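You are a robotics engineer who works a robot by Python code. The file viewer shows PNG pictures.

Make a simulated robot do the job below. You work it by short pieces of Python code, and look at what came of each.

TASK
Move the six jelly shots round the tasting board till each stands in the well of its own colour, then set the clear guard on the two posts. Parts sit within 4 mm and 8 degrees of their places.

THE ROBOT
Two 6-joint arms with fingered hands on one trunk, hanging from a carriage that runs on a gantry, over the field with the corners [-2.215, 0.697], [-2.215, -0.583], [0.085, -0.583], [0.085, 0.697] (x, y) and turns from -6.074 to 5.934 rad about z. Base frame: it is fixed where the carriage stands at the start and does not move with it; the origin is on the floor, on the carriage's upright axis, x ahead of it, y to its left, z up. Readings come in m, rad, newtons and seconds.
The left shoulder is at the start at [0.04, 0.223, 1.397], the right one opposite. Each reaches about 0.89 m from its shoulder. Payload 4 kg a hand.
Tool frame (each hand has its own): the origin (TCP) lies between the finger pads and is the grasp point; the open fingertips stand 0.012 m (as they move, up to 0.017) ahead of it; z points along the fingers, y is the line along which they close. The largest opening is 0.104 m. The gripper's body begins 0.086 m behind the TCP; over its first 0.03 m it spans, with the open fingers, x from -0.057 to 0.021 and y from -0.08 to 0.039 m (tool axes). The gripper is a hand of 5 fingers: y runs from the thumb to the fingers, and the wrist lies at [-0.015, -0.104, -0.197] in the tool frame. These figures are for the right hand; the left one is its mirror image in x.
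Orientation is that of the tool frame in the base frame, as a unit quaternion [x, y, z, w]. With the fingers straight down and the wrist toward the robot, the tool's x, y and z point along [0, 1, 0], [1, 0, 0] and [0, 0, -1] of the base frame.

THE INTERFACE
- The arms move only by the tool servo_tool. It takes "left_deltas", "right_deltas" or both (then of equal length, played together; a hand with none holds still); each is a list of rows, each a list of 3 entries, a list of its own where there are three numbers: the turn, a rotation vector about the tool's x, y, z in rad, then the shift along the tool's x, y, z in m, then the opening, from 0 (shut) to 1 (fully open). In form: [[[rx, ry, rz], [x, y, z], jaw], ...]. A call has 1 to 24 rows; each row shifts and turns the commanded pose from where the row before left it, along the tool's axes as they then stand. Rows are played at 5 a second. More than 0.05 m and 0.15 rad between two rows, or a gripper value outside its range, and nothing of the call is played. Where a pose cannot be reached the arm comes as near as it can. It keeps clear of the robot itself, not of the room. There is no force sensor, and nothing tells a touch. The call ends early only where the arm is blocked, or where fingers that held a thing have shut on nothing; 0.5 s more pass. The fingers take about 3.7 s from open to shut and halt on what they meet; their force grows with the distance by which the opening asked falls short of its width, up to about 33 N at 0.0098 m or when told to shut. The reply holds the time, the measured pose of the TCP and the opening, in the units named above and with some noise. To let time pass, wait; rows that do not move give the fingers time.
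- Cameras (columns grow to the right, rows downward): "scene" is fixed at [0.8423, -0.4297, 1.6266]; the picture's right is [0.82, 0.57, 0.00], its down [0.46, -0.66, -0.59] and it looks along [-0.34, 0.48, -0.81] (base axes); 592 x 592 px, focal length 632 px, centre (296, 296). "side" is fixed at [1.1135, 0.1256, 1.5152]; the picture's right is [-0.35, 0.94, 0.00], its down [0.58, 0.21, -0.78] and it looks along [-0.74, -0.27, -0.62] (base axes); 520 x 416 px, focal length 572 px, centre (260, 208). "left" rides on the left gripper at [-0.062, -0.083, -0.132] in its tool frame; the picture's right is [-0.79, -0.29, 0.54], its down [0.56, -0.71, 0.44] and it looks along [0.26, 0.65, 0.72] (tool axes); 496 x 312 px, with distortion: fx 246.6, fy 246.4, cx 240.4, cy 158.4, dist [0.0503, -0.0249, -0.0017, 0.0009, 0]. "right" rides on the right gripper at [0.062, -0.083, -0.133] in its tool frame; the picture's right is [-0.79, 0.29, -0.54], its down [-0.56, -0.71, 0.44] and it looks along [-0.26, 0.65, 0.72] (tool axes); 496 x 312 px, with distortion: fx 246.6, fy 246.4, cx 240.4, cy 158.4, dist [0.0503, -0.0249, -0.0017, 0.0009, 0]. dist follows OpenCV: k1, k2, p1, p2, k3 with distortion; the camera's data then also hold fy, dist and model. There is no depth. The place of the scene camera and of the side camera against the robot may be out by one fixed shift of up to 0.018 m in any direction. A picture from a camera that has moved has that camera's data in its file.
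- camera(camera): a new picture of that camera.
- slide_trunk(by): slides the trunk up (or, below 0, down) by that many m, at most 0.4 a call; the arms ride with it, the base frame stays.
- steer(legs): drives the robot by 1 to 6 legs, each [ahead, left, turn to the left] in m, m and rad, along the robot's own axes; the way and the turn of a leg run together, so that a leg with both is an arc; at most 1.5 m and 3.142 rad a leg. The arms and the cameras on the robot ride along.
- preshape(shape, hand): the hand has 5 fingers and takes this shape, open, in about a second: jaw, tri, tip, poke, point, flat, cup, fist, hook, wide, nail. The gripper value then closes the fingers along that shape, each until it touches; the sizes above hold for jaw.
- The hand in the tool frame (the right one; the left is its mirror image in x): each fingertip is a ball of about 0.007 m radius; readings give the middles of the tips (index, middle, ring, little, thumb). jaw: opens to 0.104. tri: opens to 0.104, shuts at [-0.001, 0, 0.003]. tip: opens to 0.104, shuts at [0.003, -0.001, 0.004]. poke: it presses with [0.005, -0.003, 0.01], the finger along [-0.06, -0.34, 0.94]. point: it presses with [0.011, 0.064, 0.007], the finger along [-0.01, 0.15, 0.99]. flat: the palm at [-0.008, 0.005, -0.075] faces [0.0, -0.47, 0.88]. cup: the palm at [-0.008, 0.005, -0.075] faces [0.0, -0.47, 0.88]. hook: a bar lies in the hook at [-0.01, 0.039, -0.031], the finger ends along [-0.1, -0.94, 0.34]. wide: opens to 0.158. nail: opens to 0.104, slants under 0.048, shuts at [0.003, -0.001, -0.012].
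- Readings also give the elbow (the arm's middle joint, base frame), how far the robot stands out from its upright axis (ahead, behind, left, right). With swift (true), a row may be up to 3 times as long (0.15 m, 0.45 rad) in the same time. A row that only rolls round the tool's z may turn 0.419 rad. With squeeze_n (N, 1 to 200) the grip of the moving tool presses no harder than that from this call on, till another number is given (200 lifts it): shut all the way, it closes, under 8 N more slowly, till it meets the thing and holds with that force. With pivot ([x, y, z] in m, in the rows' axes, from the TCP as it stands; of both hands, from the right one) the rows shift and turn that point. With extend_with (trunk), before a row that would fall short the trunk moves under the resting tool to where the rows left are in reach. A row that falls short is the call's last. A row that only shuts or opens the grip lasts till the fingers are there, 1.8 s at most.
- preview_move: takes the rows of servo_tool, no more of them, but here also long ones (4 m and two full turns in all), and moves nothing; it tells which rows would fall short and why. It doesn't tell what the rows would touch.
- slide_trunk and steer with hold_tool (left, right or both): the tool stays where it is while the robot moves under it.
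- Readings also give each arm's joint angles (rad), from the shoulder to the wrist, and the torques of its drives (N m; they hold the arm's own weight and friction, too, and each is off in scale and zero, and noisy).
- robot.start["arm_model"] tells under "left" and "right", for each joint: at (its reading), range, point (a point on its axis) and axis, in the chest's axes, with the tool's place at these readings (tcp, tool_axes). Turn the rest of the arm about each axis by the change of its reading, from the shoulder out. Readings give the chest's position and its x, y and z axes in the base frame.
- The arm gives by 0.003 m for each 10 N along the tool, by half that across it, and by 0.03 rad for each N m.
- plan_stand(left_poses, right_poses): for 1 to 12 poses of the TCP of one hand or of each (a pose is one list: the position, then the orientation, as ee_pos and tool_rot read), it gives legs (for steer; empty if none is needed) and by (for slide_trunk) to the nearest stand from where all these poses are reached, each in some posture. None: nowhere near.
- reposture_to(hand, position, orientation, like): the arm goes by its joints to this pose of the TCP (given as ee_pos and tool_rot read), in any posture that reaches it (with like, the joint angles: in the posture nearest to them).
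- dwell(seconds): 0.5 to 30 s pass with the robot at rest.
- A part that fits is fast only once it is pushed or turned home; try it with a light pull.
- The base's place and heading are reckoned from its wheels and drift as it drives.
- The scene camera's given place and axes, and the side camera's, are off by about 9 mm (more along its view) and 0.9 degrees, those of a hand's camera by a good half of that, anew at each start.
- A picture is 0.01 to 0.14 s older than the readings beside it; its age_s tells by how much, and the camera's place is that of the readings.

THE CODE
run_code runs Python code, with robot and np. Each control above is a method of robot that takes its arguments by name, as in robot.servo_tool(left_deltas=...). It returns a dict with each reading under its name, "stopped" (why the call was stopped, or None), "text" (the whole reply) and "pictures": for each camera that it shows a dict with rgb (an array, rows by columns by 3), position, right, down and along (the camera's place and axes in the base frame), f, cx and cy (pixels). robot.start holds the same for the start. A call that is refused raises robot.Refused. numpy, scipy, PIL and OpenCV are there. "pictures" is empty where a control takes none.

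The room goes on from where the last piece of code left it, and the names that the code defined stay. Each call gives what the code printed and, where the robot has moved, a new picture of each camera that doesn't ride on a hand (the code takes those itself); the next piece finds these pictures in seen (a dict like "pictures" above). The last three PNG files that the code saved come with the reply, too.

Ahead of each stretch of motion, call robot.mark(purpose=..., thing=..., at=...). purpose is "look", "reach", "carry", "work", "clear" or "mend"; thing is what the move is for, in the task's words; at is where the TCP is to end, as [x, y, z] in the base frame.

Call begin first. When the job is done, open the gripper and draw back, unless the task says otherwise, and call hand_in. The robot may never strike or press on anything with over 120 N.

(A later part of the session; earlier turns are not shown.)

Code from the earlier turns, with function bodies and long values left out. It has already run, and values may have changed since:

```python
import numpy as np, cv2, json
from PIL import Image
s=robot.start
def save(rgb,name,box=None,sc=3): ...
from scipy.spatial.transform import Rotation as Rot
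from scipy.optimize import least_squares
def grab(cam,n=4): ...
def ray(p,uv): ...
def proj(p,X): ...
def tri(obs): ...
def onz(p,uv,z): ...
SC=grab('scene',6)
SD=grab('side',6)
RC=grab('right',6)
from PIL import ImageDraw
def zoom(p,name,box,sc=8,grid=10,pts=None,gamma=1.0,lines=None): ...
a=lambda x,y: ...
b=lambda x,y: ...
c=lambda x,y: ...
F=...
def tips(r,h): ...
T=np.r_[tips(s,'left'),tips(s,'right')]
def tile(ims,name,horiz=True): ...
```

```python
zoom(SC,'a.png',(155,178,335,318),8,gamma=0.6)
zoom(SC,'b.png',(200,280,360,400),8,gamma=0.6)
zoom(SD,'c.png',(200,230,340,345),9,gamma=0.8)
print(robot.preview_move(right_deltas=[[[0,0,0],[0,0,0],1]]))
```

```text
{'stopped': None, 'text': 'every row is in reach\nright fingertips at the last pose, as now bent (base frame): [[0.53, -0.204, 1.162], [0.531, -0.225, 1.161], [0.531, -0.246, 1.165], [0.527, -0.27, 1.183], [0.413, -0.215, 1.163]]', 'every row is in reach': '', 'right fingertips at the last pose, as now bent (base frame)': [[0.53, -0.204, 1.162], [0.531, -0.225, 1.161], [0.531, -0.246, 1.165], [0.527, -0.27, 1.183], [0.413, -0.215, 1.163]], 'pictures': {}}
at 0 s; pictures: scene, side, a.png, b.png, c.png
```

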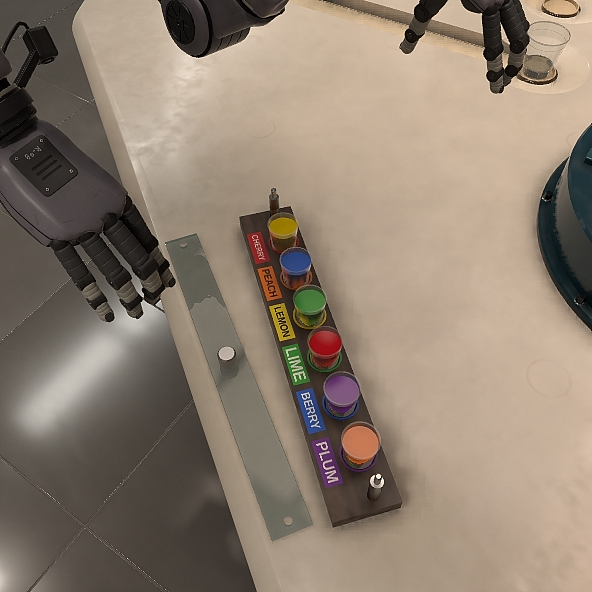

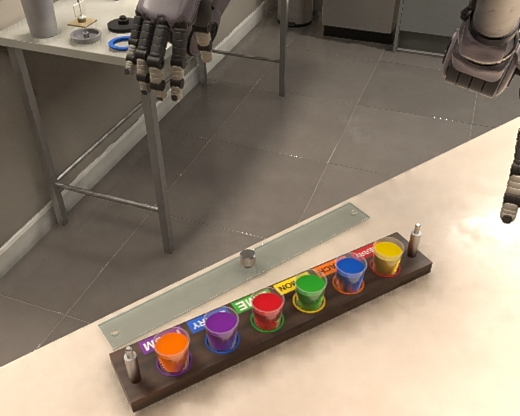

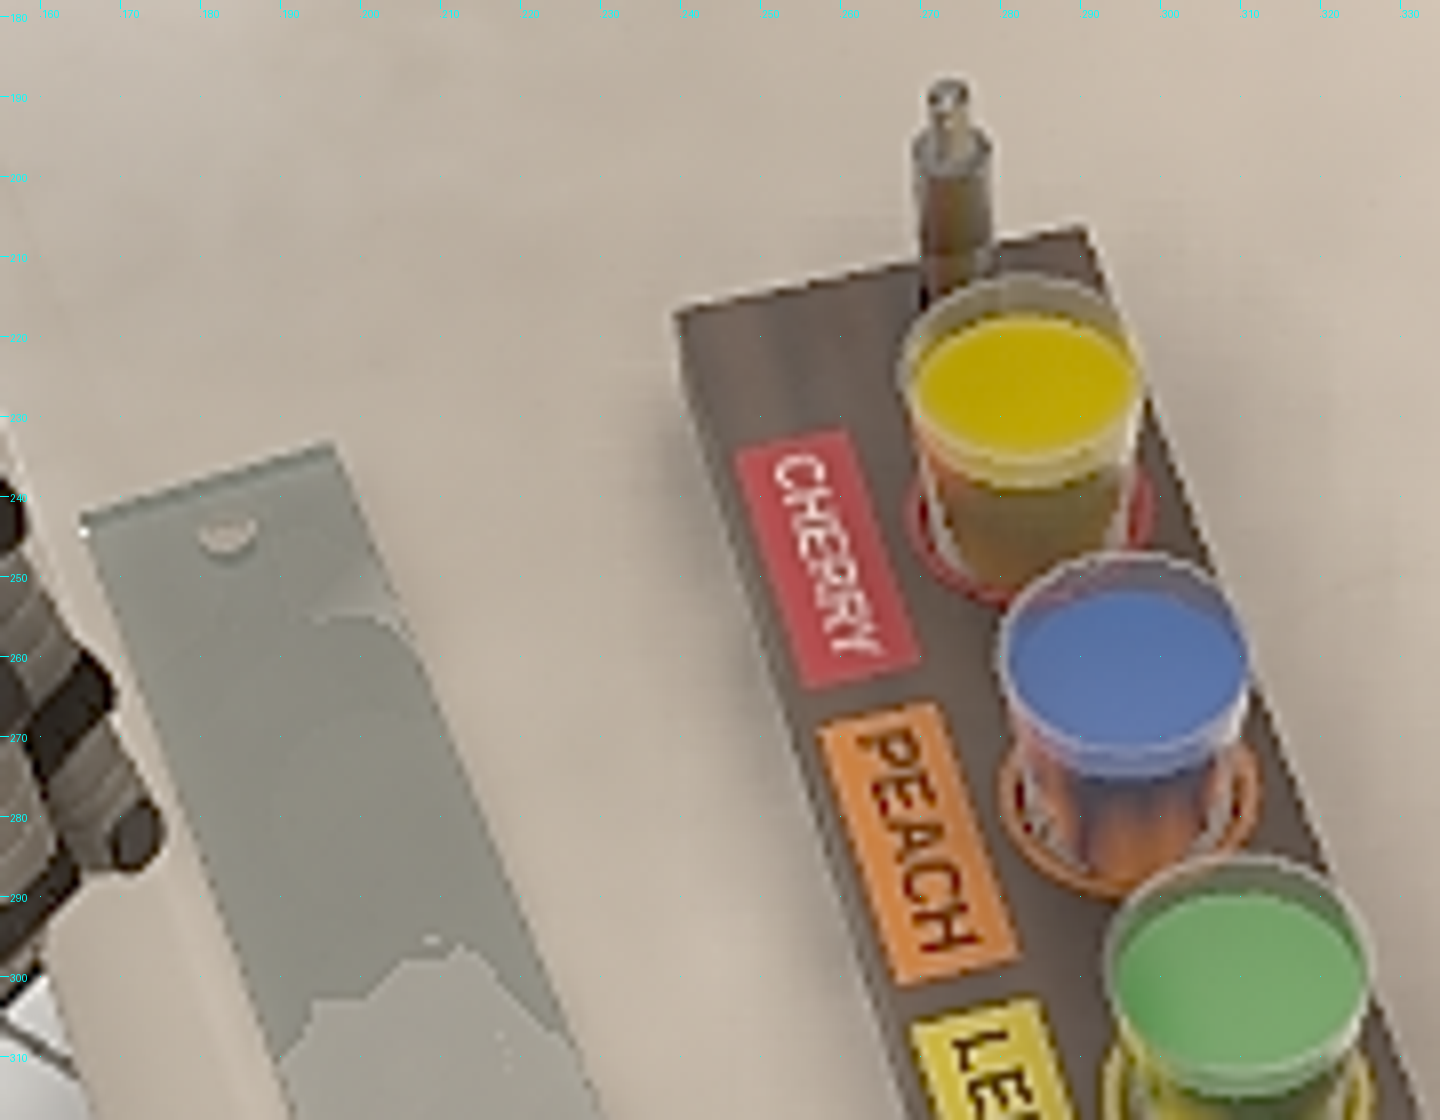

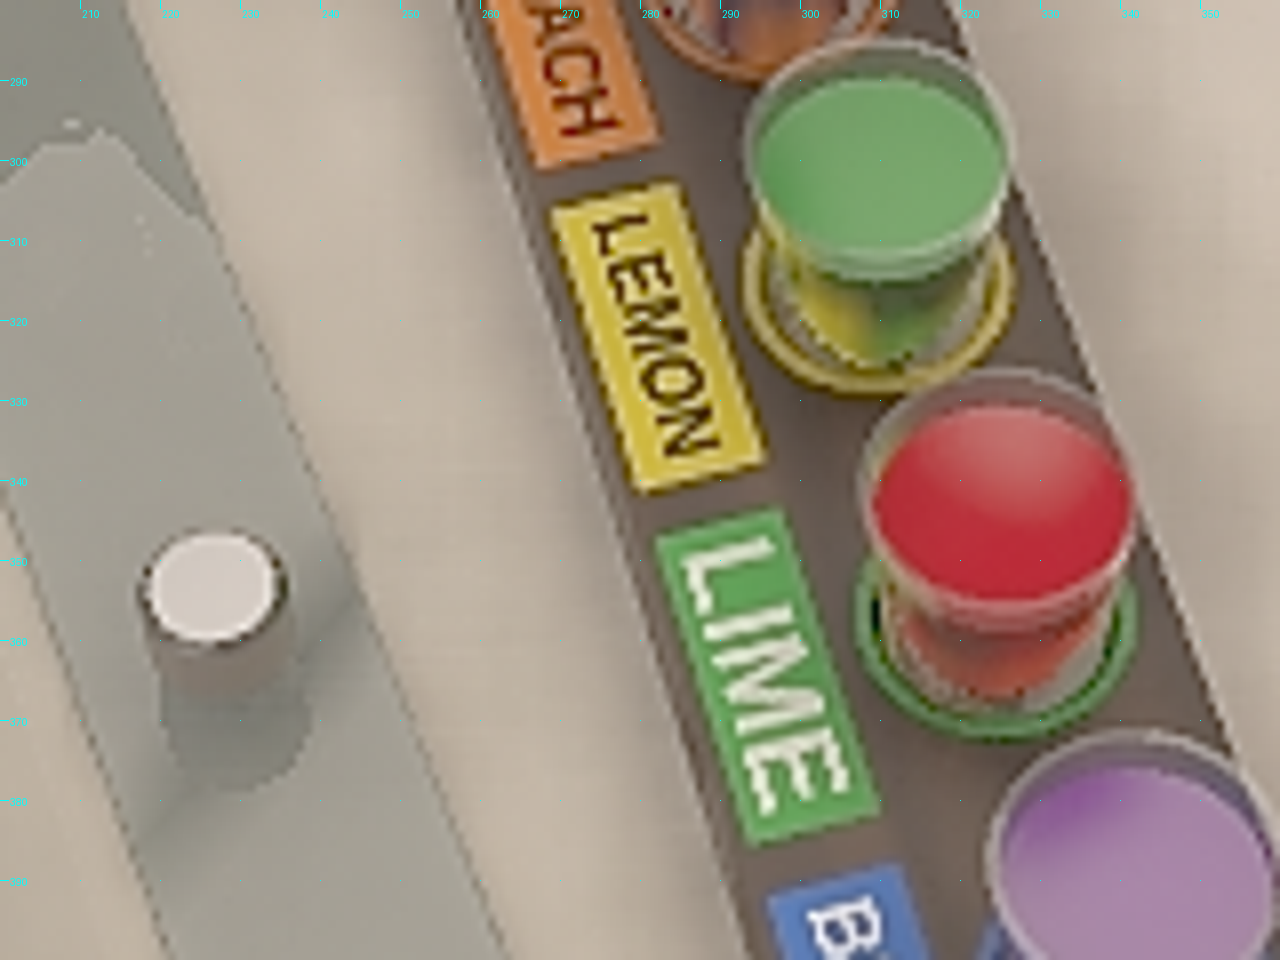

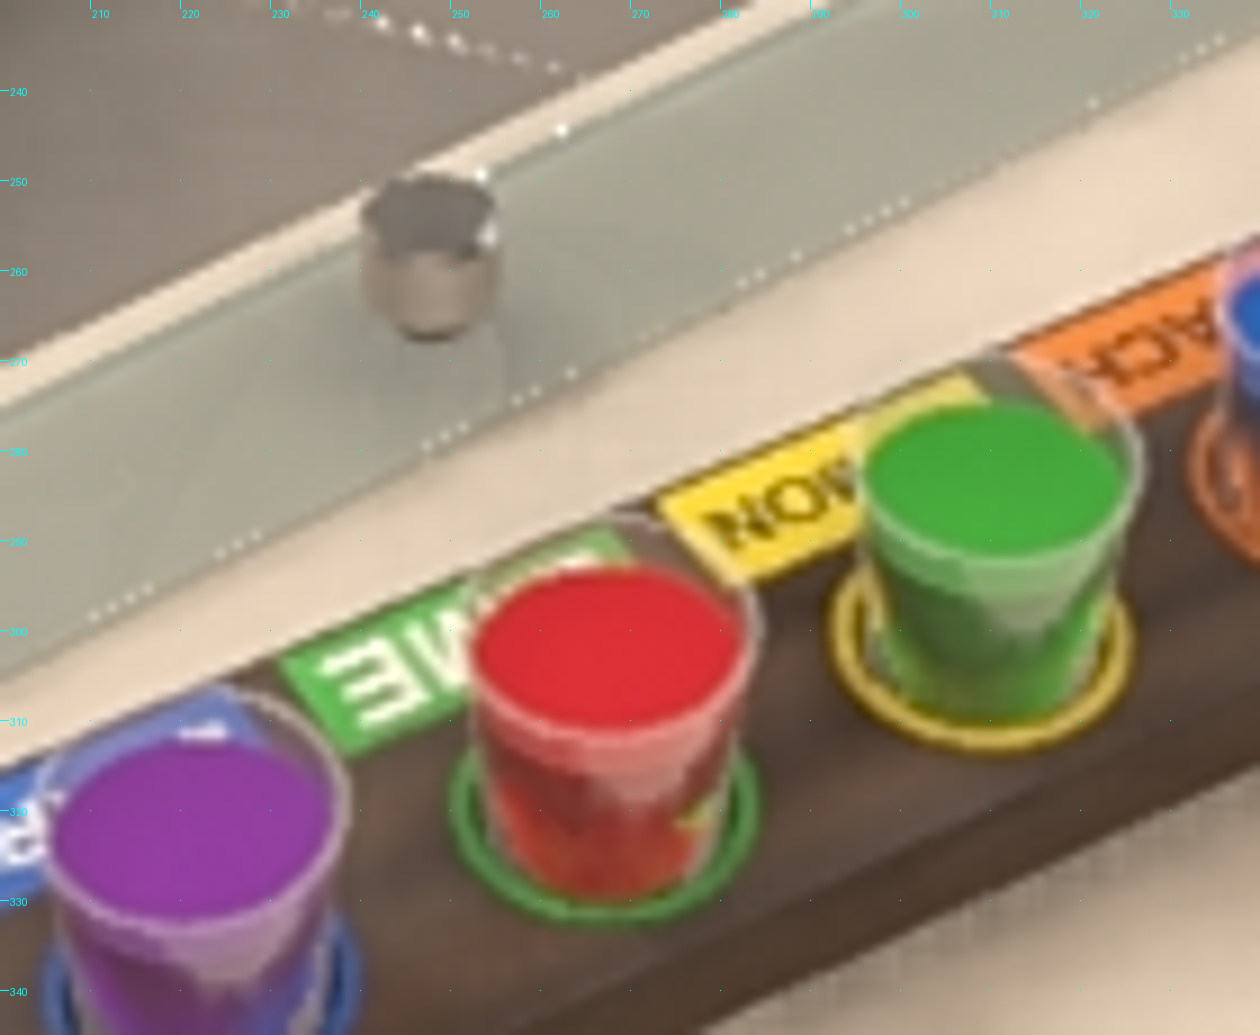

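```python
OBS=[]  # (picture, feature name or 3D point, uv, sigma)
def add(p,org,sc,d,sig=0.4):
    for k,(x,y) in d.items(): OBS.append((p,k,np.array([org[0]+x/sc,org[1]+y/sc]),sig))
add(SC,(260,360),7,dict(L3Bn=(236,181),L3Bf=(351,149),L4An=(250,224),L4Af=(366,194),L4Bn=(342,522),L4Bf=(463,487),L5An=(357,570),L5Af=(477,537),L5Bn=(458,897),L5Bf=(584,861),TBn=(505,1139),TBf=(994,996),UBn=(510,1172),UBf=(986,1034),SB=(820,849),PB=(829,814),R4=(573.5,201.5),R5=(706.5,563),HB=(197,1128),GBf=(372,1152),GBn=(88,1272)))
add(SC,(155,178),8,dict(L0An=(735,451),L0Af=(845,429),L0Bn=(806,690),L0Bf=(921,661),L1An=(817,725),L1Af=(935,700),L1Bn=(899,987),L1Bf=(1019,958),L2An=(911,1023),L2Af=(1036,997),TAn=(674,314),TAf=(1086,226),SA=(953,150),PA=(948,94),R0=(1022,370),R1=(1125.5,653),R2=(1240,965),HA=(228,534),GAf=(332,443),GAn=(80,515)))
add(SC,(200,280),8,dict(L2Bn=(639,496),L2Bf=(768,462),L3An=(655,537),L3Af=(779,507),R3=(998.5,491),K=(213,587)))
add(SD,(90,290),8,dict(L5Bn=(388,424),L5Bf=(440,520),L4Bn=(771,264),L4Bf=(827,351),L3Bn=(1128,107),L3Bf=(1190,194),TBn=(153,513),TBf=(331,908),UBf=(349,982),SB=(322,527),PB=(309,464),R5=(655,412),R4=(1050,240),HB=(200,340),GBn=(64,281),GBf=(190,482)))
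add(SD,(280,190),8,dict(TAn=(935,336),TAf=(1220,582),UAf=(1205,655),SA=(1092,345),PA=(1104,277),R0=(871,456),R1=(568,590),R2=(248,729),HA=(591,181),GAn=(556,98),GAf=(720,216),L1Bn=(258,634),L0Bn=(560,500)))
add(SD,(200,230),9,dict(L2Bn=(655,502),L2An=(963,374),R3=(615,628),K=(428,217)))
add(RC,(0,90),5,dict(L1Bf=(67,364),L1Bn=(85,437),L2Af=(114,355),L2An=(130,430),L2Bf=(375,316),L2Bn=(393,381),L3Af=(411,311),L3An=(430,376),L3Bf=(616,281),L3Bn=(634,339),L4Af=(642,277),L4An=(660,335),L4Bf=(806,253),L4Bn=(824,304),L5Af=(829,250),L5An=(846,299),L5Bf=(963,231),L5Bn=(980,278),TBf=(982,109),TBn=(1056,266),UBn=(1036,288),R2=(216,180.5),R3=(504,160),R4=(725.5,142.5),R5=(901.5,129),PB=(1038,88),K=(477,599),HB=(1040,394),GBf=(1040,333),GBn=(1095,431)))
for p,d in ((SC,{5:(169.3,281.2),8:(107.5,315.6),7:(135.6,311.5),4:(406.9,47.5),0:(496.6,87.3)}),(SD,{5:(176.6,96),6:(161,95.2),7:(145.4,89.8),8:(129.4,71.2),9:(206.9,57.8),0:(508.1,215.6)})):
    for i,uv in d.items(): OBS.append((p,T[i],np.array(uv),1.3))
for i,uv in {5:(253,139.2),6:(272,152.6),7:(291.6,165)}.items(): OBS.append((RC,T[i],np.array(uv),2.5))
M0=dict(bx=.59,by=-.028,bz=.89,yaw=-.693,pitch=.07,hl=.031,ln=-.055,lf=-.032,BL=.245,Bn=-.057,Bf=.029,th=.018,pd=.229,pv=0,sh=.05,ph=.062,rh=.043,gx=.51,gy=-.123,gyaw=-.59,GL=.243,GW=.025,gt=.004,kh=.028,rr=.024)
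for i in range(6): M0['du%d'%i]=0; M0['dv%d'%i]=0
MK=list(M0)
def B2W(m,u,v,z):
    c,s_=np.cos(m['yaw']),np.sin(m['yaw']); return np.array([m['bx']+c*u-s_*v,m['by']+s_*u+c*v,m['bz']+z])
def G2W(m,u,v,z):
    c,s_=np.cos(m['gyaw']),np.sin(m['gyaw']); return np.array([m['gx']+c*u-s_*v,m['gy']+s_*u+c*v,m['bz']-m['th']+z])
def feat(m,k):
    sg=lambda c:-1 if c in 'An' else 1
    t=k[0]
    if t=='L': return B2W(m,(int(k[1])-2.5)*m['pitch']+sg(k[2])*m['hl'],m['l'+k[3]],0.0003)
    if t in'TU': return B2W(m,sg(k[1])*m['BL'],m['B'+k[2]],0 if t=='T' else -m['th'])
    if t in'SP': return B2W(m,sg(k[1])*m['pd'],m['pv'],m['sh'] if t=='S' else m['ph'])
    if t=='R': return B2W(m,(int(k[1])-2.5)*m['pitch']+m['du'+k[1]],m['dv'+k[1]],m['rh'])
    if t=='W': return B2W(m,(int(k[1])-2.5)*m['pitch'],0,0)
    if t=='H': return G2W(m,sg(k[1])*m['pd'],0,m['gt']*.6)
    if t=='G': return G2W(m,sg(k[1])*m['GL'],sg(k[2])*m['GW'],m['gt']*.6)
    if t=='K': return G2W(m,0,0,m['kh'])
def corr(p,c):
    A=np.c_[p['right'],p['down'],p['along']]
    U,_,Vt=np.linalg.svd(A);A=U@Vt
    q=dict(p); q['position']=p['position']+A@c[:3]; A2=A@Rot.from_rotvec(c[3:6]).as_matrix()
    q['right'],q['down'],q['along']=A2.T; return q
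def circ(C,r,n=48,R=None):
    t=np.linspace(0,2*np.pi,n,endpoint=False); X=np.c_[r*np.cos(t),r*np.sin(t),0*t]
    return C+(X if R is None else R.apply(X))
CN=['scene','side','right']
def solve(verbose=True):
    global M,CAL,PC
    hp=[]
    for o in OBS:
        if o[0]['name']=='right' and not any(o[0] is h for h in hp): hp.append(o[0])
    n=len(MK)
    def unpack(x):
        return dict(zip(MK,x[:n])),{c:x[n+6*i:n+6*i+6] for i,c in enumerate(CN)},{id(h):x[n+18+6*i:n+24+6*i] for i,h in enumerate(hp)}
    def res(x):
        m,cal,pc=unpack(x); r=[];cache={}
        for p,k,uv,sig in OBS:
            if id(p) not in cache:
                q=corr(p,cal[p['name']])
                if id(p) in pc: q=corr(q,pc[id(p)])
                cache[id(p)]=q
            q=cache[id(p)]
            if isinstance(k,str) and k[0]=='R':
                e=proj(q,circ(feat(m,k),.024)); pr=(e.min(0)+e.max(0))/2
            else: pr=proj(q,feat(m,k) if isinstance(k,str) else k)[0]
            r+=list((pr-uv)/sig)
        for c in CN:
            r+=list(cal[c][:3]/(.003 if c=='right' else .012))+list(cal[c][3:]/(.006 if c=='right' else .011))
        for v in pc.values(): r+=list(v[:3]/.0005)+list(v[3:]/.0015)
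        for k in MK:
            r.append((m[k]-M0[k])/(.0007 if k[:2] in('du','dv','pv','gt','rr') else 1))
        return np.array(r)
    x0=np.r_[[M0[k] for k in MK],np.zeros(18+6*len(hp))]
    so=least_squares(res,x0,loss='soft_l1',f_scale=2,x_scale=.01)
    M,CAL,PC=unpack(so.x); sd=np.sqrt(np.diag(np.linalg.inv(so.jac.T@so.jac)))
    if verbose:
        print({k:(round(float(M[k]),4),round(float(e),4)) for k,e in zip(MK,sd)}); print(CAL); print(list(PC.values()))
        r=res(so.x)[:2*len(OBS)].reshape(-1,2); print('rms',np.sqrt((r**2).mean()))
        for o,e in zip(OBS,r):
            if np.linalg.norm(e)>2.2 or not isinstance(o[1],str): print(o[0]['name'],o[1],e*o[3])
solve()
def C(p): return corr(p,CAL[p['name']])
```

```text
{'bx': (0.5844, 0.001), 'by': (-0.0283, 0.0007), 'bz': (0.885, 0.0013), 'yaw': (-0.6955, 0.0026), 'pitch': (0.07, 0.0002), 'hl': (0.0303, 0.0001), 'ln': (-0.0508, 0.0004), 'lf': (-0.0284, 0.0004), 'BL': (0.2446, 0.0007), 'Bn': (-0.0537, 0.0005), 'Bf': (0.0303, 0.0004), 'th': (0.0212, 0.0005), 'pd': (0.2277, 0.0007), 'pv': (0.0002, 0.0003), 'sh': (0.046, 0.0005), 'ph': (0.0614, 0.0005), 'rh': (0.0403, 0.0004), 'gx': (0.5024, 0.0012), 'gy': (-0.1222, 0.0007), 'gyaw': (-0.5929, 0.0027), 'GL': (0.2425, 0.0008), 'GW': (0.0257, 0.0002), 'gt': (0.003, 0.0007), 'kh': (0.0268, 0.0008), 'rr': (0.024, 0.0007), 'du0': (-0.0002, 0.0005), 'dv0': (-0.0002, 0.0004), 'du1': (-0.0001, 0.0004), 'dv1': (0.0, 0.0004), 'du2': (-0.0001, 0.0003), 'dv2': (0.0002, 0.0004), 'du3': (-0.0003, 0.0004), 'dv3': (-0.0002, 0.0004), 'du4': (0.0, 0.0003), 'dv4': (-0.0002, 0.0004), 'du5': (-0.0004, 0.0003), 'dv5': (0.0, 0.0004)}
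{'scene': array([-0.008 , -0.0079,  0.0154, -0.002 , -0.0018,  0.0096]), 'side': array([-0.0009,  0.0069,  0.0125, -0.002 , -0.0006,  0.0024]), 'right': array([-0.0023,  0.0009, -0.0064, -0.006 ,  0.0005,  0.0005])}
[array([-0.0001,  0.    , -0.0001, -0.0003,  0.    ,  0.    ])]
rms 0.6900010701351948
scene TBn [ 1.2341 -0.5038]
side GBf [-0.6682 -0.8776]
side L0Bn [-0.7432  0.9485]
scene [ 0.5306 -0.2039  1.1616] [-2.6165 -0.6611]
scene [ 0.5287 -0.27    1.1837] [0.1015 0.2457]
scene [ 0.5326 -0.2459  1.1661] [-0.1177 -1.218 ]
scene [0.5528 0.2032 1.1853] [0.8067 0.8765]
scene [0.6702 0.1922 1.1854] [0.2436 0.3786]
side [ 0.5306 -0.2039  1.1616] [-0.2664  0.7612]
side [ 0.5319 -0.2245  1.1615] [ 0.3785 -0.5266]
side [ 0.5326 -0.2459  1.1661] [ 0.4426 -0.7513]
side [ 0.5287 -0.27    1.1837] [-0.4632  0.9981]
side [ 0.4142 -0.2151  1.1638] [-0.6912  0.13  ]
side [0.6702 0.1922 1.1854] [ 0.2326 -0.2775]
right [ 0.5306 -0.2039  1.1616] [-1.672   0.5183]
right [ 0.5319 -0.2245  1.1615] [-1.8821 -0.1667]
right [ 0.5326 -0.2459  1.1661] [ 0.4345 -1.7405]
at 0 s; pictures: none, as the robot has not moved
```

```python
def ov(p,extra=None):
    X=[]
    for i in range(6):
        X.append(circ(feat(M,'R%d'%i),.0235)); X.append(circ(feat(M,'W%d'%i),.0245)); X.append(circ(feat(M,'W%d'%i),.0215))
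    for e in 'AB':
        X+= [circ(feat(M,'S'+e),.008,16),circ(feat(M,'P'+e),.004,8),circ(feat(M,'H'+e),.006,16)]
    X+=[circ(feat(M,'K'),.012,24),circ(G2W(M,0,0,.003),.012,24)]
    return proj(C(p),np.vstack(X))
zoom(SC,'a.png',(200,320,400,540),6,gamma=0.7,pts=ov(SC),grid=0)
zoom(SD,'b.png',(100,235,340,395),6,gamma=0.8,pts=ov(SD),grid=0)
zoom(RC,'c.png',(0,95,230,235),6,gamma=0.8,pts=ov(RC),grid=0)
for i in range(6): print(feat(M,'W%d'%i))
```

```text
[0.4501 0.0838 0.885 ]
[0.5038 0.0389 0.885 ]
[ 0.5576 -0.0059  0.885 ]
[ 0.6113 -0.0507  0.885 ]
[ 0.665  -0.0956  0.885 ]
[ 0.7187 -0.1404  0.885 ]
at 0 s; pictures: a.png, b.png, c.png
```

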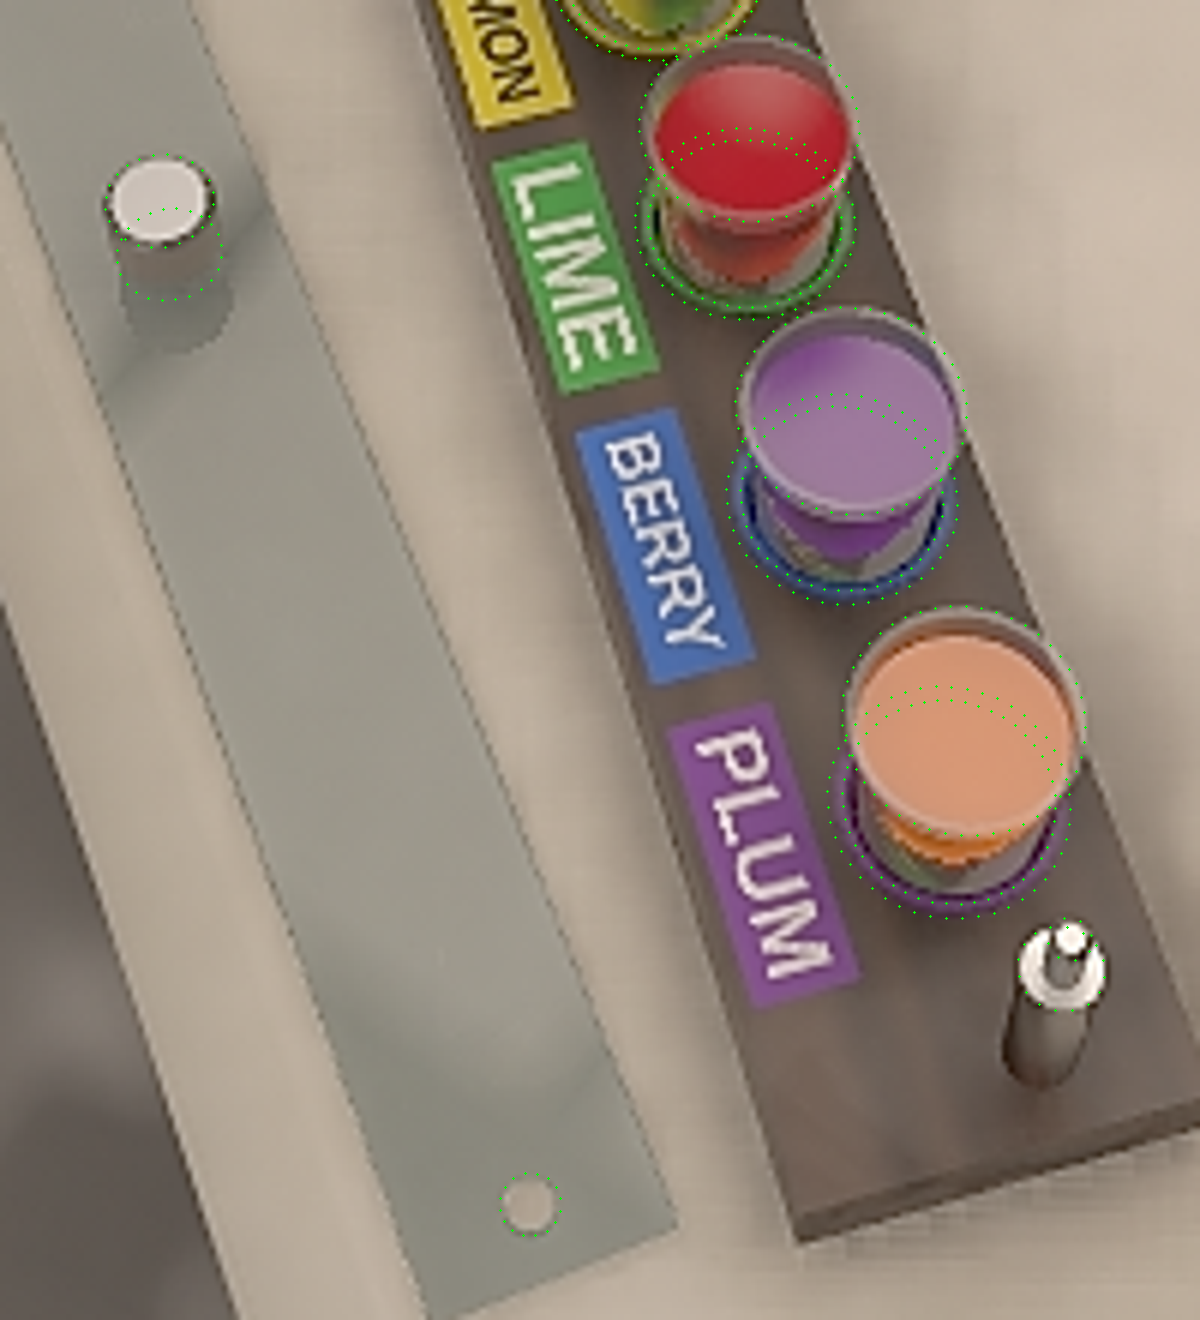

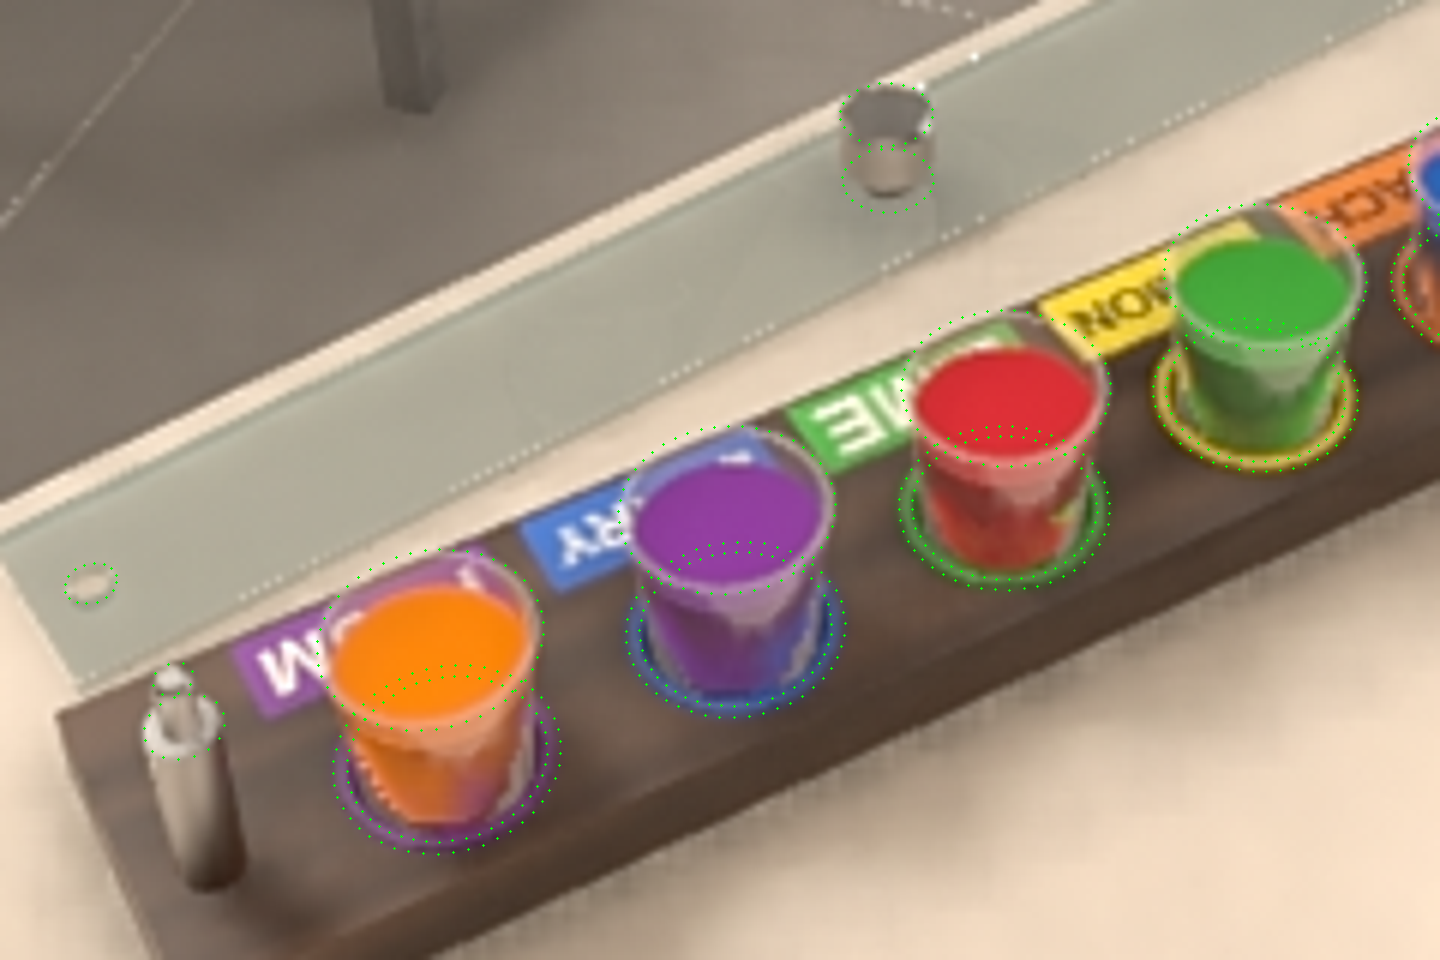

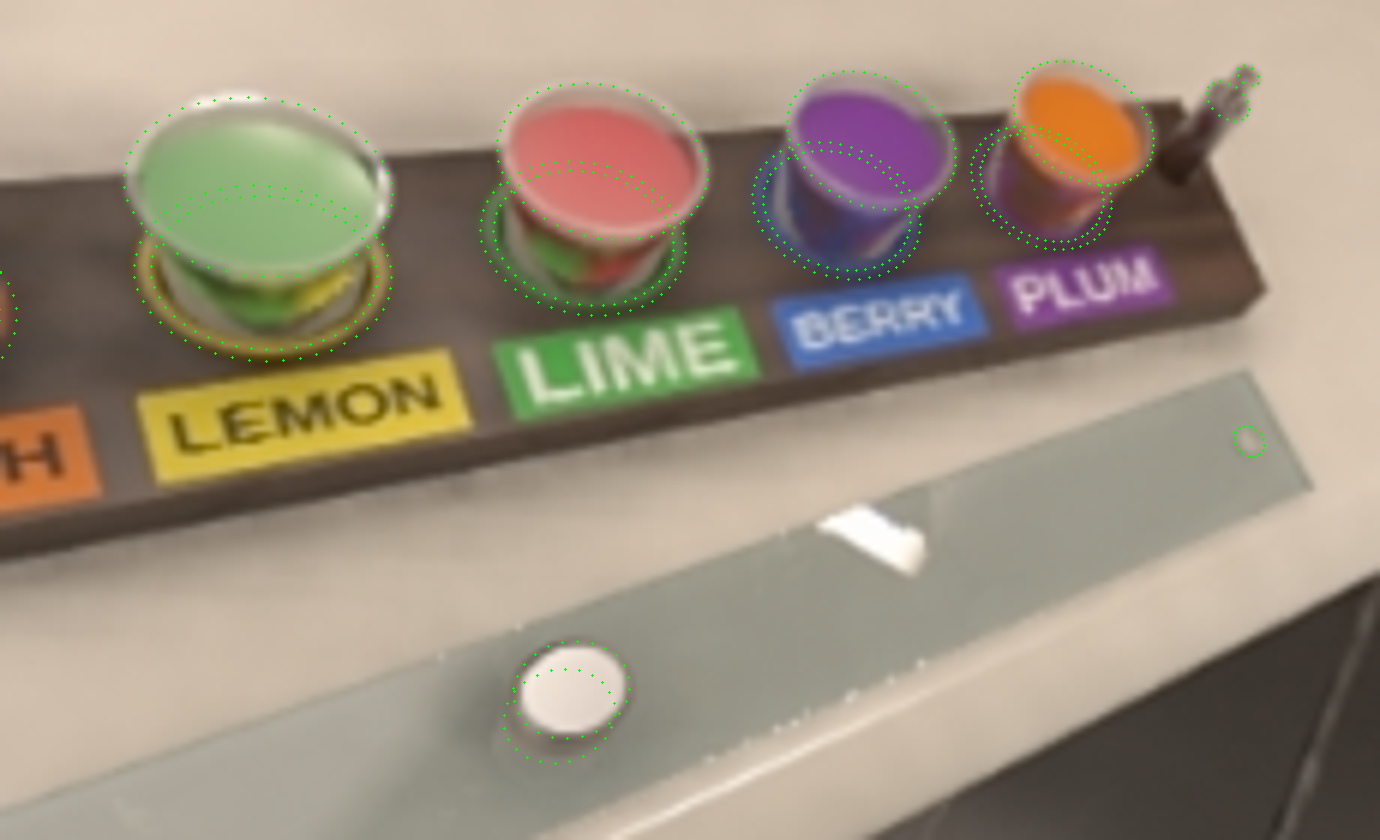

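```python
AM=s['arm_model']
def fk(h,q,chest):
    a=AM[h]; R=Rot.identity(); t=np.zeros(3); pts=[]
    for i in range(7):
        ax=np.array(a['axis'][i]); pt=np.array(a['point'][i]); pts.append(R.apply(pt)+t+chest)
        if np.linalg.norm(ax)<.5: continue
        Ri=Rot.from_rotvec(ax/np.linalg.norm(ax)*(q[i]-a['at'][i])); t=t+R.apply(pt-Ri.apply(pt)); R=R*Ri
    return R.apply(a['tcp'])+t+chest, R*Rot.from_matrix(np.array(a['tool_axes']).T),pts
def ik(h,p,R,chest,q0=None):
    q0=np.array(AM[h]['at'] if q0 is None else q0)
    def f(q):
        pp,RR,_=fk(h,q,chest); return np.r_[pp-p,.3*(RR*R.inv()).as_rotvec(),1e-4*(q-q0)]
    so=least_squares(f,q0); return so.x,np.linalg.norm(so.fun[:6])
Rdown=Rot.from_matrix(np.array([[0,1,0],[1,0,0],[0,0,-1.]]).T)
def RY(yaw,tilt=0): return Rot.from_rotvec([0,0,yaw])*Rdown*Rot.from_rotvec([tilt,0,0])
YB=M['yaw']+np.pi/2; print(np.degrees(YB))
for dz in (0,-.08,-.14,-.2):
    print('dz',dz)
    ch=np.array([0,0,1.397+dz])
    for nm,p in [('W0',feat(M,'W0')+[0,0,.025]),('W0h',feat(M,'W0')+[0,0,.11]),('W3',feat(M,'W3')+[0,0,.025]),('W5',feat(M,'W5')+[0,0,.025]),('W5h',feat(M,'W5')+[0,0,.11]),('park',B2W(M,-.105,.09,0.01)),('knob',feat(M,'K')-[0,0,.005])]:
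        q,e=ik('right',p,RY(YB),ch); print(nm,q,round(e,4))
poses=[list(feat(M,k)+[0,0,z])+list(RY(YB).as_quat()) for k in('W0','W3','W5') for z in(.02,.11)]+[list(B2W(M,-.105,.09,0.01))+list(RY(YB).as_quat())]
print(robot.plan_stand(right_poses=[[float(x) for x in p] for p in poses])['text'])
```

```text
50.14947957782736
dz 0
W0 [ 0.0525 -0.4471  0.      1.5666 -3.0743  1.2161 -4.0968] 0.0
W0h [ 0.0723 -0.5574 -0.      1.7881 -3.1858  1.4546 -4.0963] 0.0
W3 [ 0.5636 -0.0517  0.      0.953  -2.6595  1.1133 -4.1256] 0.0
W5 [ 1.0395  0.0732  0.      0.044  -2.3509  0.7809 -4.556 ] 0.0269
W5h [ 1.1448  0.0852 -0.      0.102  -2.453   0.954  -4.413 ] 0.0
park [ 0.4856 -0.346   0.      0.951  -2.9803  0.9888 -3.9819] 0.0
knob [ 0.2002  0.1028 -0.      1.4162 -2.5195  1.2228 -4.1144] 0.0
dz -0.08
W0 [ 0.0696 -0.5504  0.      1.7769 -3.1788  1.4411 -4.0957] 0.0
W0h [ 0.1439 -0.6701  0.      1.937  -3.3061  1.6614 -4.1108] 0.0
W3 [ 0.5824 -0.0559 -0.      1.1888 -2.7044  1.3405 -4.0031] 0.0
W5 [ 1.1573  0.084  -0.      0.0571 -2.4393  0.9263 -4.438 ] 0.0012
W5h [ 1.0479  0.0984 -0.      0.5793 -2.5504  1.2669 -4.1685] 0.0
park [ 0.4756 -0.3978  0.      1.2171 -3.0542  1.241  -3.9233] 0.0
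knob [ 0.244   0.1245  0.      1.626  -2.5331  1.4336 -3.9692] 0.0
dz -0.14
W0 [ 0.1156 -0.6352 -0.      1.8966 -3.2671  1.5985 -4.106 ] 0.0
W0h [ 0.2379 -0.7434 -0.      2.0096 -3.3981  1.8079 -4.114 ] 0.0
W3 [ 0.6341 -0.0593 -0.      1.3026 -2.7181  1.4893 -3.9297] 0.0
W5 [ 1.043   0.0957  0.      0.5057 -2.5366  1.2007 -4.2131] 0.0
W5h [ 1.0946  0.1027 -0.      0.684  -2.5706  1.3968 -4.0885] 0.0
park [ 0.5123 -0.4338  0.      1.348  -3.0937  1.4034 -3.8867] 0.0
knob [ 0.3124  0.1384 -0.      1.7393 -2.5242  1.5861 -3.8709] 0.0
dz -0.2
W0 [ 0.1939 -0.7156 -0.      1.9837 -3.3609  1.7473 -4.115 ] 0.0
W0h [ 0.3763 -0.7803 -0.      2.0426 -3.4642  1.9554 -4.0839] 0.0
W3 [ 0.7111 -0.0622 -0.      1.3745 -2.7208  1.6229 -3.8641] 0.0
W5 [ 1.0703  0.1012  0.      0.6502 -2.5637  1.3467 -4.1183] 0.0
W5h [ 1.1748  0.1046 -0.      0.7198 -2.5827  1.4981 -4.032 ] 0.0
park [ 0.5803 -0.4631  0.      1.4347 -3.121   1.5501 -3.8473] 0.0
knob [ 0.4088  0.1483  0.      1.8175 -2.5034  1.7334 -3.7779] 0.0
legs: [[0.0, 0.075, 0.0], [0.0, 0.0, 0.524]]
by: -0.2
at 0 s; pictures: scene, side
```

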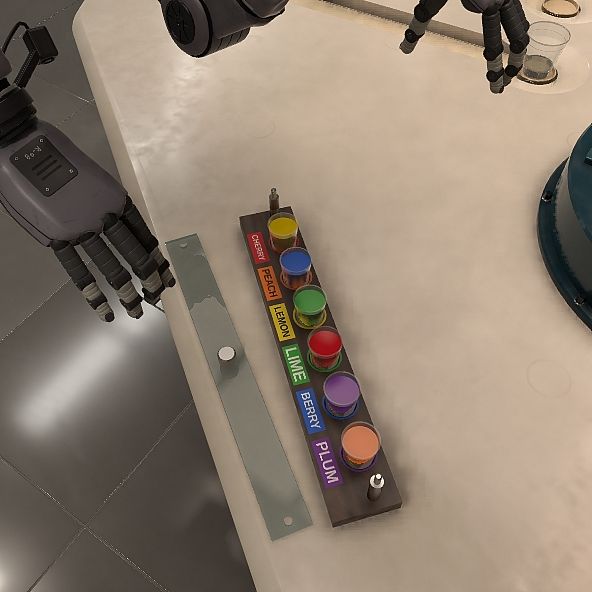

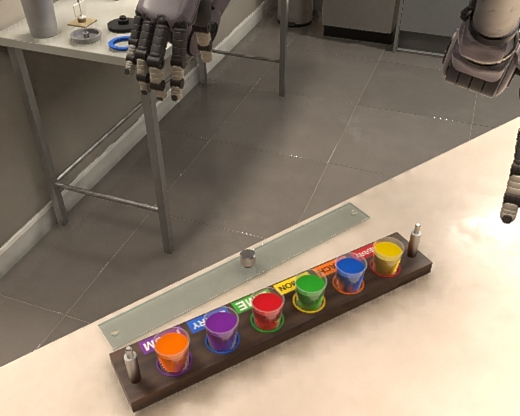

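```python
rg=np.array(AM['left']['range'])
P=[('W0',feat(M,'W0')+[0,0,.02]),('W0h',feat(M,'W0')+[0,0,.11]),('W3',feat(M,'W3')+[0,0,.02]),('W5',feat(M,'W5')+[0,0,.02]),('W5h',feat(M,'W5')+[0,0,.11]),('park',B2W(M,-.0,.09,0.01)),('park2',B2W(M,.12,.09,0.01)),('knob',feat(M,'K')-[0,0,.005])]
for st in [(0.06,-.25,0),(0.06,-.25,-.08),(0.07,-.22,-.06),(0.07,-.28,0)]:
    print(st); ch=np.array(st)+[0,0,1.397]
    for nm,p in P:
        q,e=ik('left',p,RY(YB),ch); print(nm,q,round(e,4), fk('left',q,ch)[2][3])
poses=[[float(x) for x in list(p)+list(RY(YB).as_quat())] for n,p in P]
print(robot.plan_stand(left_poses=poses)['text'])
print('leg',onz(C(SD),(168,252),0),onz(C(SD),(62,225),0),onz(C(SD),(283,95),0))
for z in(.7,.8,.9): print(onz(C(SD),(140,62),z), onz(C(RC),(315,260),z))
print('blue base',[onz(C(SC),uv,.864) for uv in[(538,225),(560,300),(560,165)]])
print('glass',onz(C(SC),(538,72),.864))
```

```text
(0.06, -0.25, 0)
W0 [-0.1816 -0.0551  0.      1.9135 -0.5455 -1.3061  0.8831] 0.0 [ 0.0677 -0.046   1.0536]
W0h [-0.0911 -0.0747 -0.      2.1407 -0.544  -1.5766  0.7147] 0.0 [ 0.0989 -0.0527  1.0525]
W3 [ 0.2871 -0.3261  0.      1.2866 -0.8639 -1.2356  1.0561] 0.0 [ 0.2214 -0.1373  1.093 ]
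W5 [ 0.7774 -0.3613  0.      0.4316 -0.9518 -1.1087  1.4893] 0.0 [ 0.3474 -0.1487  1.1888]
W5h [ 0.7268 -0.4154 -0.      0.8125 -0.9086 -1.3361  1.2259] 0.0 [ 0.3318 -0.1659  1.1819]
park [ 0.3735 -0.1163  0.      1.1962 -0.6474 -1.1974  1.0217] 0.0 [ 0.2529 -0.067   1.0898]
park2 [ 0.7618 -0.2017 -0.      0.5008 -0.8106 -1.0314  1.3371] 0.0 [ 0.3546 -0.096   1.174 ]
knob [-0.0535 -0.5845 -0.      1.5018 -1.1519 -1.0996  1.0821] 0.0 [ 0.1149 -0.2169  1.1088]
(0.06, -0.25, -0.08)
W0 [-0.1058 -0.0728 -0.      2.119  -0.5419 -1.5455  0.7337] 0.0 [ 0.0939 -0.052   0.9725]
W0h [ 0.0716 -0.0848  0.      2.2797 -0.5814 -1.8343  0.5569] 0.0 [ 0.1547 -0.0562  0.9772]
W3 [ 0.3311 -0.3804  0.      1.481  -0.8729 -1.4074  0.8875] 0.0 [ 0.2325 -0.1548  1.0247]
W5 [ 0.725  -0.4101  0.      0.7841 -0.9107 -1.3143  1.2477] 0.0 [ 0.3319 -0.1642  1.1009]
W5h [ 0.7796 -0.4512 -0.      0.9754 -0.9008 -1.4979  1.0833] 0.0 [ 0.3392 -0.1771  1.1181]
park [ 0.4085 -0.137   0.      1.4101 -0.6273 -1.4034  0.8765] 0.0 [ 0.2632 -0.074   1.0162]
park2 [ 0.7191 -0.2326  0.      0.8487 -0.7457 -1.2634  1.1162] 0.0 [ 0.3433 -0.1063  1.085 ]
knob [-0.0388 -0.7236 -0.      1.7027 -1.203  -1.1855  0.8687] 0.0 [ 0.1203 -0.2549  1.0581]
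(0.07, -0.22, -0.06)
W0 [-0.1564 -0.2086  0.      2.087  -0.6543 -1.4355  0.7178] 0.0 [ 0.0875 -0.0683  0.9997]
W0h [ 0.0046 -0.2583 -0.      2.2638 -0.716  -1.6961  0.5094] 0.0 [ 0.1418 -0.0849  1.0044]
W3 [ 0.2867 -0.445  -0.      1.4376 -0.951  -1.3476  0.9486] 0.0 [ 0.2269 -0.1452  1.0477]
W5 [ 0.7149 -0.4497  0.      0.7049 -0.9649 -1.2832  1.3378] 0.0 [ 0.336  -0.1466  1.1228]
W5h [ 0.7479 -0.5     0.      0.9297 -0.9551 -1.4668  1.1524] 0.0 [ 0.3376 -0.162   1.1362]
park [ 0.366  -0.2053 -0.      1.3908 -0.7038 -1.358   0.9186] 0.0 [ 0.2588 -0.0672  1.0333]
park2 [ 0.6907 -0.2806 -0.      0.8123 -0.8073 -1.2368  1.1836] 0.0 [ 0.344  -0.0923  1.1014]
knob [-0.0961 -0.7775 -0.      1.6296 -1.2961 -1.1073  0.9732] 0.0 [ 0.1166 -0.2384  1.09  ]
(0.07, -0.28, 0)
W0 [-0.218   0.0596  0.      1.9421 -0.4484 -1.3184  0.9234] 0.0 [ 0.0653 -0.0365  1.0551]
W0h [-0.1359  0.0767 -0.      2.1766 -0.4163 -1.6075  0.7933] 0.0 [ 0.0935 -0.0307  1.053 ]
W3 [ 0.2534 -0.2728 -0.      1.361  -0.7988 -1.2473  1.0071] 0.0 [ 0.2224 -0.1497  1.0838]
W5 [ 0.6758 -0.333   0.      0.6362 -0.9132 -1.1401  1.3645] 0.0 [ 0.3371 -0.1695  1.1622]
W5h [ 0.6642 -0.3832  0.      0.946  -0.8801 -1.3529  1.1401] 0.0 [ 0.3306 -0.1857  1.1644]
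park [ 0.3428 -0.057   0.      1.2516 -0.5799 -1.2046  0.9865] 0.0 [ 0.254  -0.0766  1.0836]
park2 [ 0.6905 -0.163   0.      0.6476 -0.7527 -1.0581  1.2421] 0.0 [ 0.3496 -0.1129  1.1545]
knob [-0.0829 -0.5352 -0.      1.5813 -1.0746 -1.1084  1.0189] 0.0 [ 0.1157 -0.2325  1.0995]
legs: [[0.0848, -0.15, 0.0], [0.0, 0.0, -0.524]]
by: 0.0
leg [-0.2861 -0.7719  0.    ] [-0.2821 -1.2527  0.    ] [-1.6654 -0.7642  0.    ]
[-0.4331 -0.8721  0.7   ] [ 0.7401 -0.7449  0.7   ]
[-0.2409 -0.748   0.8   ] [ 0.6807 -0.6458  0.8   ]
[-0.0487 -0.624   0.9   ] [ 0.6213 -0.5467  0.9   ]
blue base [array([0.7545, 0.3556, 0.864 ]), array([0.8371, 0.2342, 0.864 ]), array([0.7328, 0.5083, 0.864 ])]
glass [0.6003 0.7387 0.864 ]
at 0 s; pictures: scene, side
```

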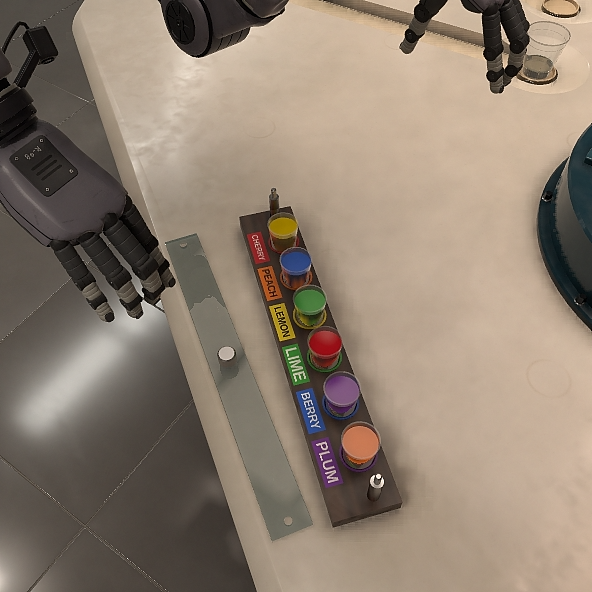

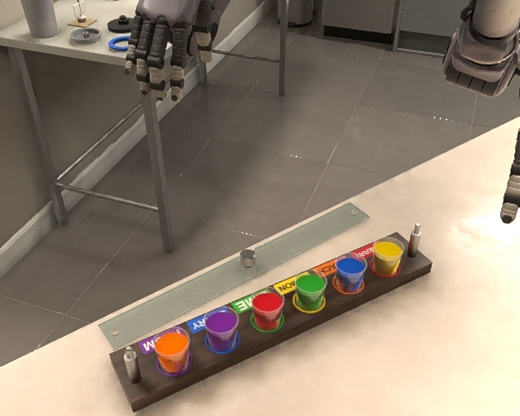

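```python
def ikb(p,R,st,q0=None):
    Rz=Rot.from_rotvec([0,0,st[2]]); ch=np.array([st[0],st[1],1.397+st[3]])
    return ik('left',Rz.inv().apply(p-ch),Rz.inv()*R,np.zeros(3),q0 if q0 is not None else [.3,-.1,0,1.3,-.7,-1.3,1])
PP=P+[('knobh',feat(M,'K')+[0,0,.1])]
for hd in(0,-.15,-.3,-.45):
  for y in(-.15,-.22,-.29,-.36):
    st=(.075,y,hd,0); Q=[];E=[]
    for nm,p in PP:
        q,e=ikb(p,RY(YB+(.1 if nm[0]=='k' else 0)),st);Q.append(q);E.append(e)
    Q=np.array(Q);Rz=Rot.from_rotvec([0,0,hd])
    print(st,'q2min cups %.2f knob %.2f elbow %.2f %.2f q6 %.2f e %.4f'%(Q[:7,1].min(),Q[7:,1].min(),Q[:,3].min(),Q[:,3].max(),Q[:,5].min(),max(E)),'R hand',(Rz.apply([.4733,-.2147,0])+[st[0],y,0])[:2],'elb',(Rz.apply([.207,-.35,0])+[st[0],y,0])[:2],'L',(Rz.apply([.612,.203,0])+[st[0],y,0])[:2])
zoom(RC,'a.png',(250,0,496,312),4,gamma=.6,grid=0)
```

```text
(0.075, -0.15, 0, 0) q2min cups -0.57 knob -1.01 elbow 0.01 2.11 q6 -1.34 e 0.0084 R hand [ 0.5483 -0.3647] elb [ 0.282 -0.5  ] L [0.687 0.053]
(0.075, -0.22, 0, 0) q2min cups -0.47 knob -0.88 elbow 0.47 2.17 q6 -1.52 e 0.0000 R hand [ 0.5483 -0.4347] elb [ 0.282 -0.57 ] L [ 0.687 -0.017]
(0.075, -0.29, 0, 0) q2min cups -0.37 knob -0.69 elbow 0.70 2.19 q6 -1.61 e 0.0000 R hand [ 0.5483 -0.5047] elb [ 0.282 -0.64 ] L [ 0.687 -0.087]
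(0.075, -0.36, 0, 0) q2min cups -0.25 knob -0.45 elbow 0.73 2.17 q6 -1.56 e 0.0000 R hand [ 0.5483 -0.5747] elb [ 0.282 -0.71 ] L [ 0.687 -0.157]
(0.075, -0.15, -0.15, 0) q2min cups -0.45 knob -0.89 elbow 0.51 2.21 q6 -1.47 e 0.0000 R hand [ 0.5109 -0.433 ] elb [ 0.2274 -0.527 ] L [ 0.7105 -0.0407]
(0.075, -0.22, -0.15, 0) q2min cups -0.35 knob -0.75 elbow 0.79 2.28 q6 -1.63 e 0.0000 R hand [ 0.5109 -0.503 ] elb [ 0.2274 -0.597 ] L [ 0.7105 -0.1107]
(0.075, -0.29, -0.15, 0) q2min cups -0.24 knob -0.54 elbow 0.95 2.31 q6 -1.65 e 0.0000 R hand [ 0.5109 -0.573 ] elb [ 0.2274 -0.667 ] L [ 0.7105 -0.1807]
(0.075, -0.36, -0.15, 0) q2min cups -0.10 knob -0.28 elbow 0.98 2.28 q6 -1.58 e 0.0072 R hand [ 0.5109 -0.643 ] elb [ 0.2274 -0.737 ] L [ 0.7105 -0.2507]
(0.075, -0.15, -0.3, 0) q2min cups -0.32 knob -0.77 elbow 0.81 2.31 q6 -1.60 e 0.0000 R hand [ 0.4637 -0.495 ] elb [ 0.1693 -0.5455] L [ 0.7197 -0.1369]
(0.075, -0.22, -0.3, 0) q2min cups -0.21 knob -0.60 elbow 1.02 2.38 q6 -1.71 e 0.0000 R hand [ 0.4637 -0.565 ] elb [ 0.1693 -0.6155] L [ 0.7197 -0.2069]
(0.075, -0.29, -0.3, 0) q2min cups -0.08 knob -0.37 elbow 1.16 2.41 q6 -1.59 e 0.0054 R hand [ 0.4637 -0.635 ] elb [ 0.1693 -0.6855] L [ 0.7197 -0.2769]
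(0.075, -0.36, -0.3, 0) q2min cups 0.07 knob -0.08 elbow 1.18 2.27 q6 -1.72 e 0.0485 R hand [ 0.4637 -0.705 ] elb [ 0.1693 -0.7555] L [ 0.7197 -0.3469]
(0.075, -0.15, -0.45, 0) q2min cups -0.18 knob -0.63 elbow 1.04 2.41 q6 -1.72 e 0.0000 R hand [ 0.4078 -0.5492] elb [ 0.1092 -0.5552] L [ 0.7144 -0.2334]
(0.075, -0.22, -0.45, 0) q2min cups -0.05 knob -0.44 elbow 1.21 2.48 q6 -1.72 e 0.0000 R hand [ 0.4078 -0.6192] elb [ 0.1092 -0.6252] L [ 0.7144 -0.3034]
(0.075, -0.29, -0.45, 0) q2min cups 0.10 knob -0.18 elbow 1.34 2.42 q6 -1.75 e 0.0364 R hand [ 0.4078 -0.6892] elb [ 0.1092 -0.6952] L [ 0.7144 -0.3734]
(0.075, -0.36, -0.45, 0) q2min cups 0.25 knob 0.10 elbow 1.35 2.27 q6 -1.85 e 0.0775 R hand [ 0.4078 -0.7592] elb [ 0.1092 -0.7652] L [ 0.7144 -0.4434]
at 0 s; pictures: a.png
```

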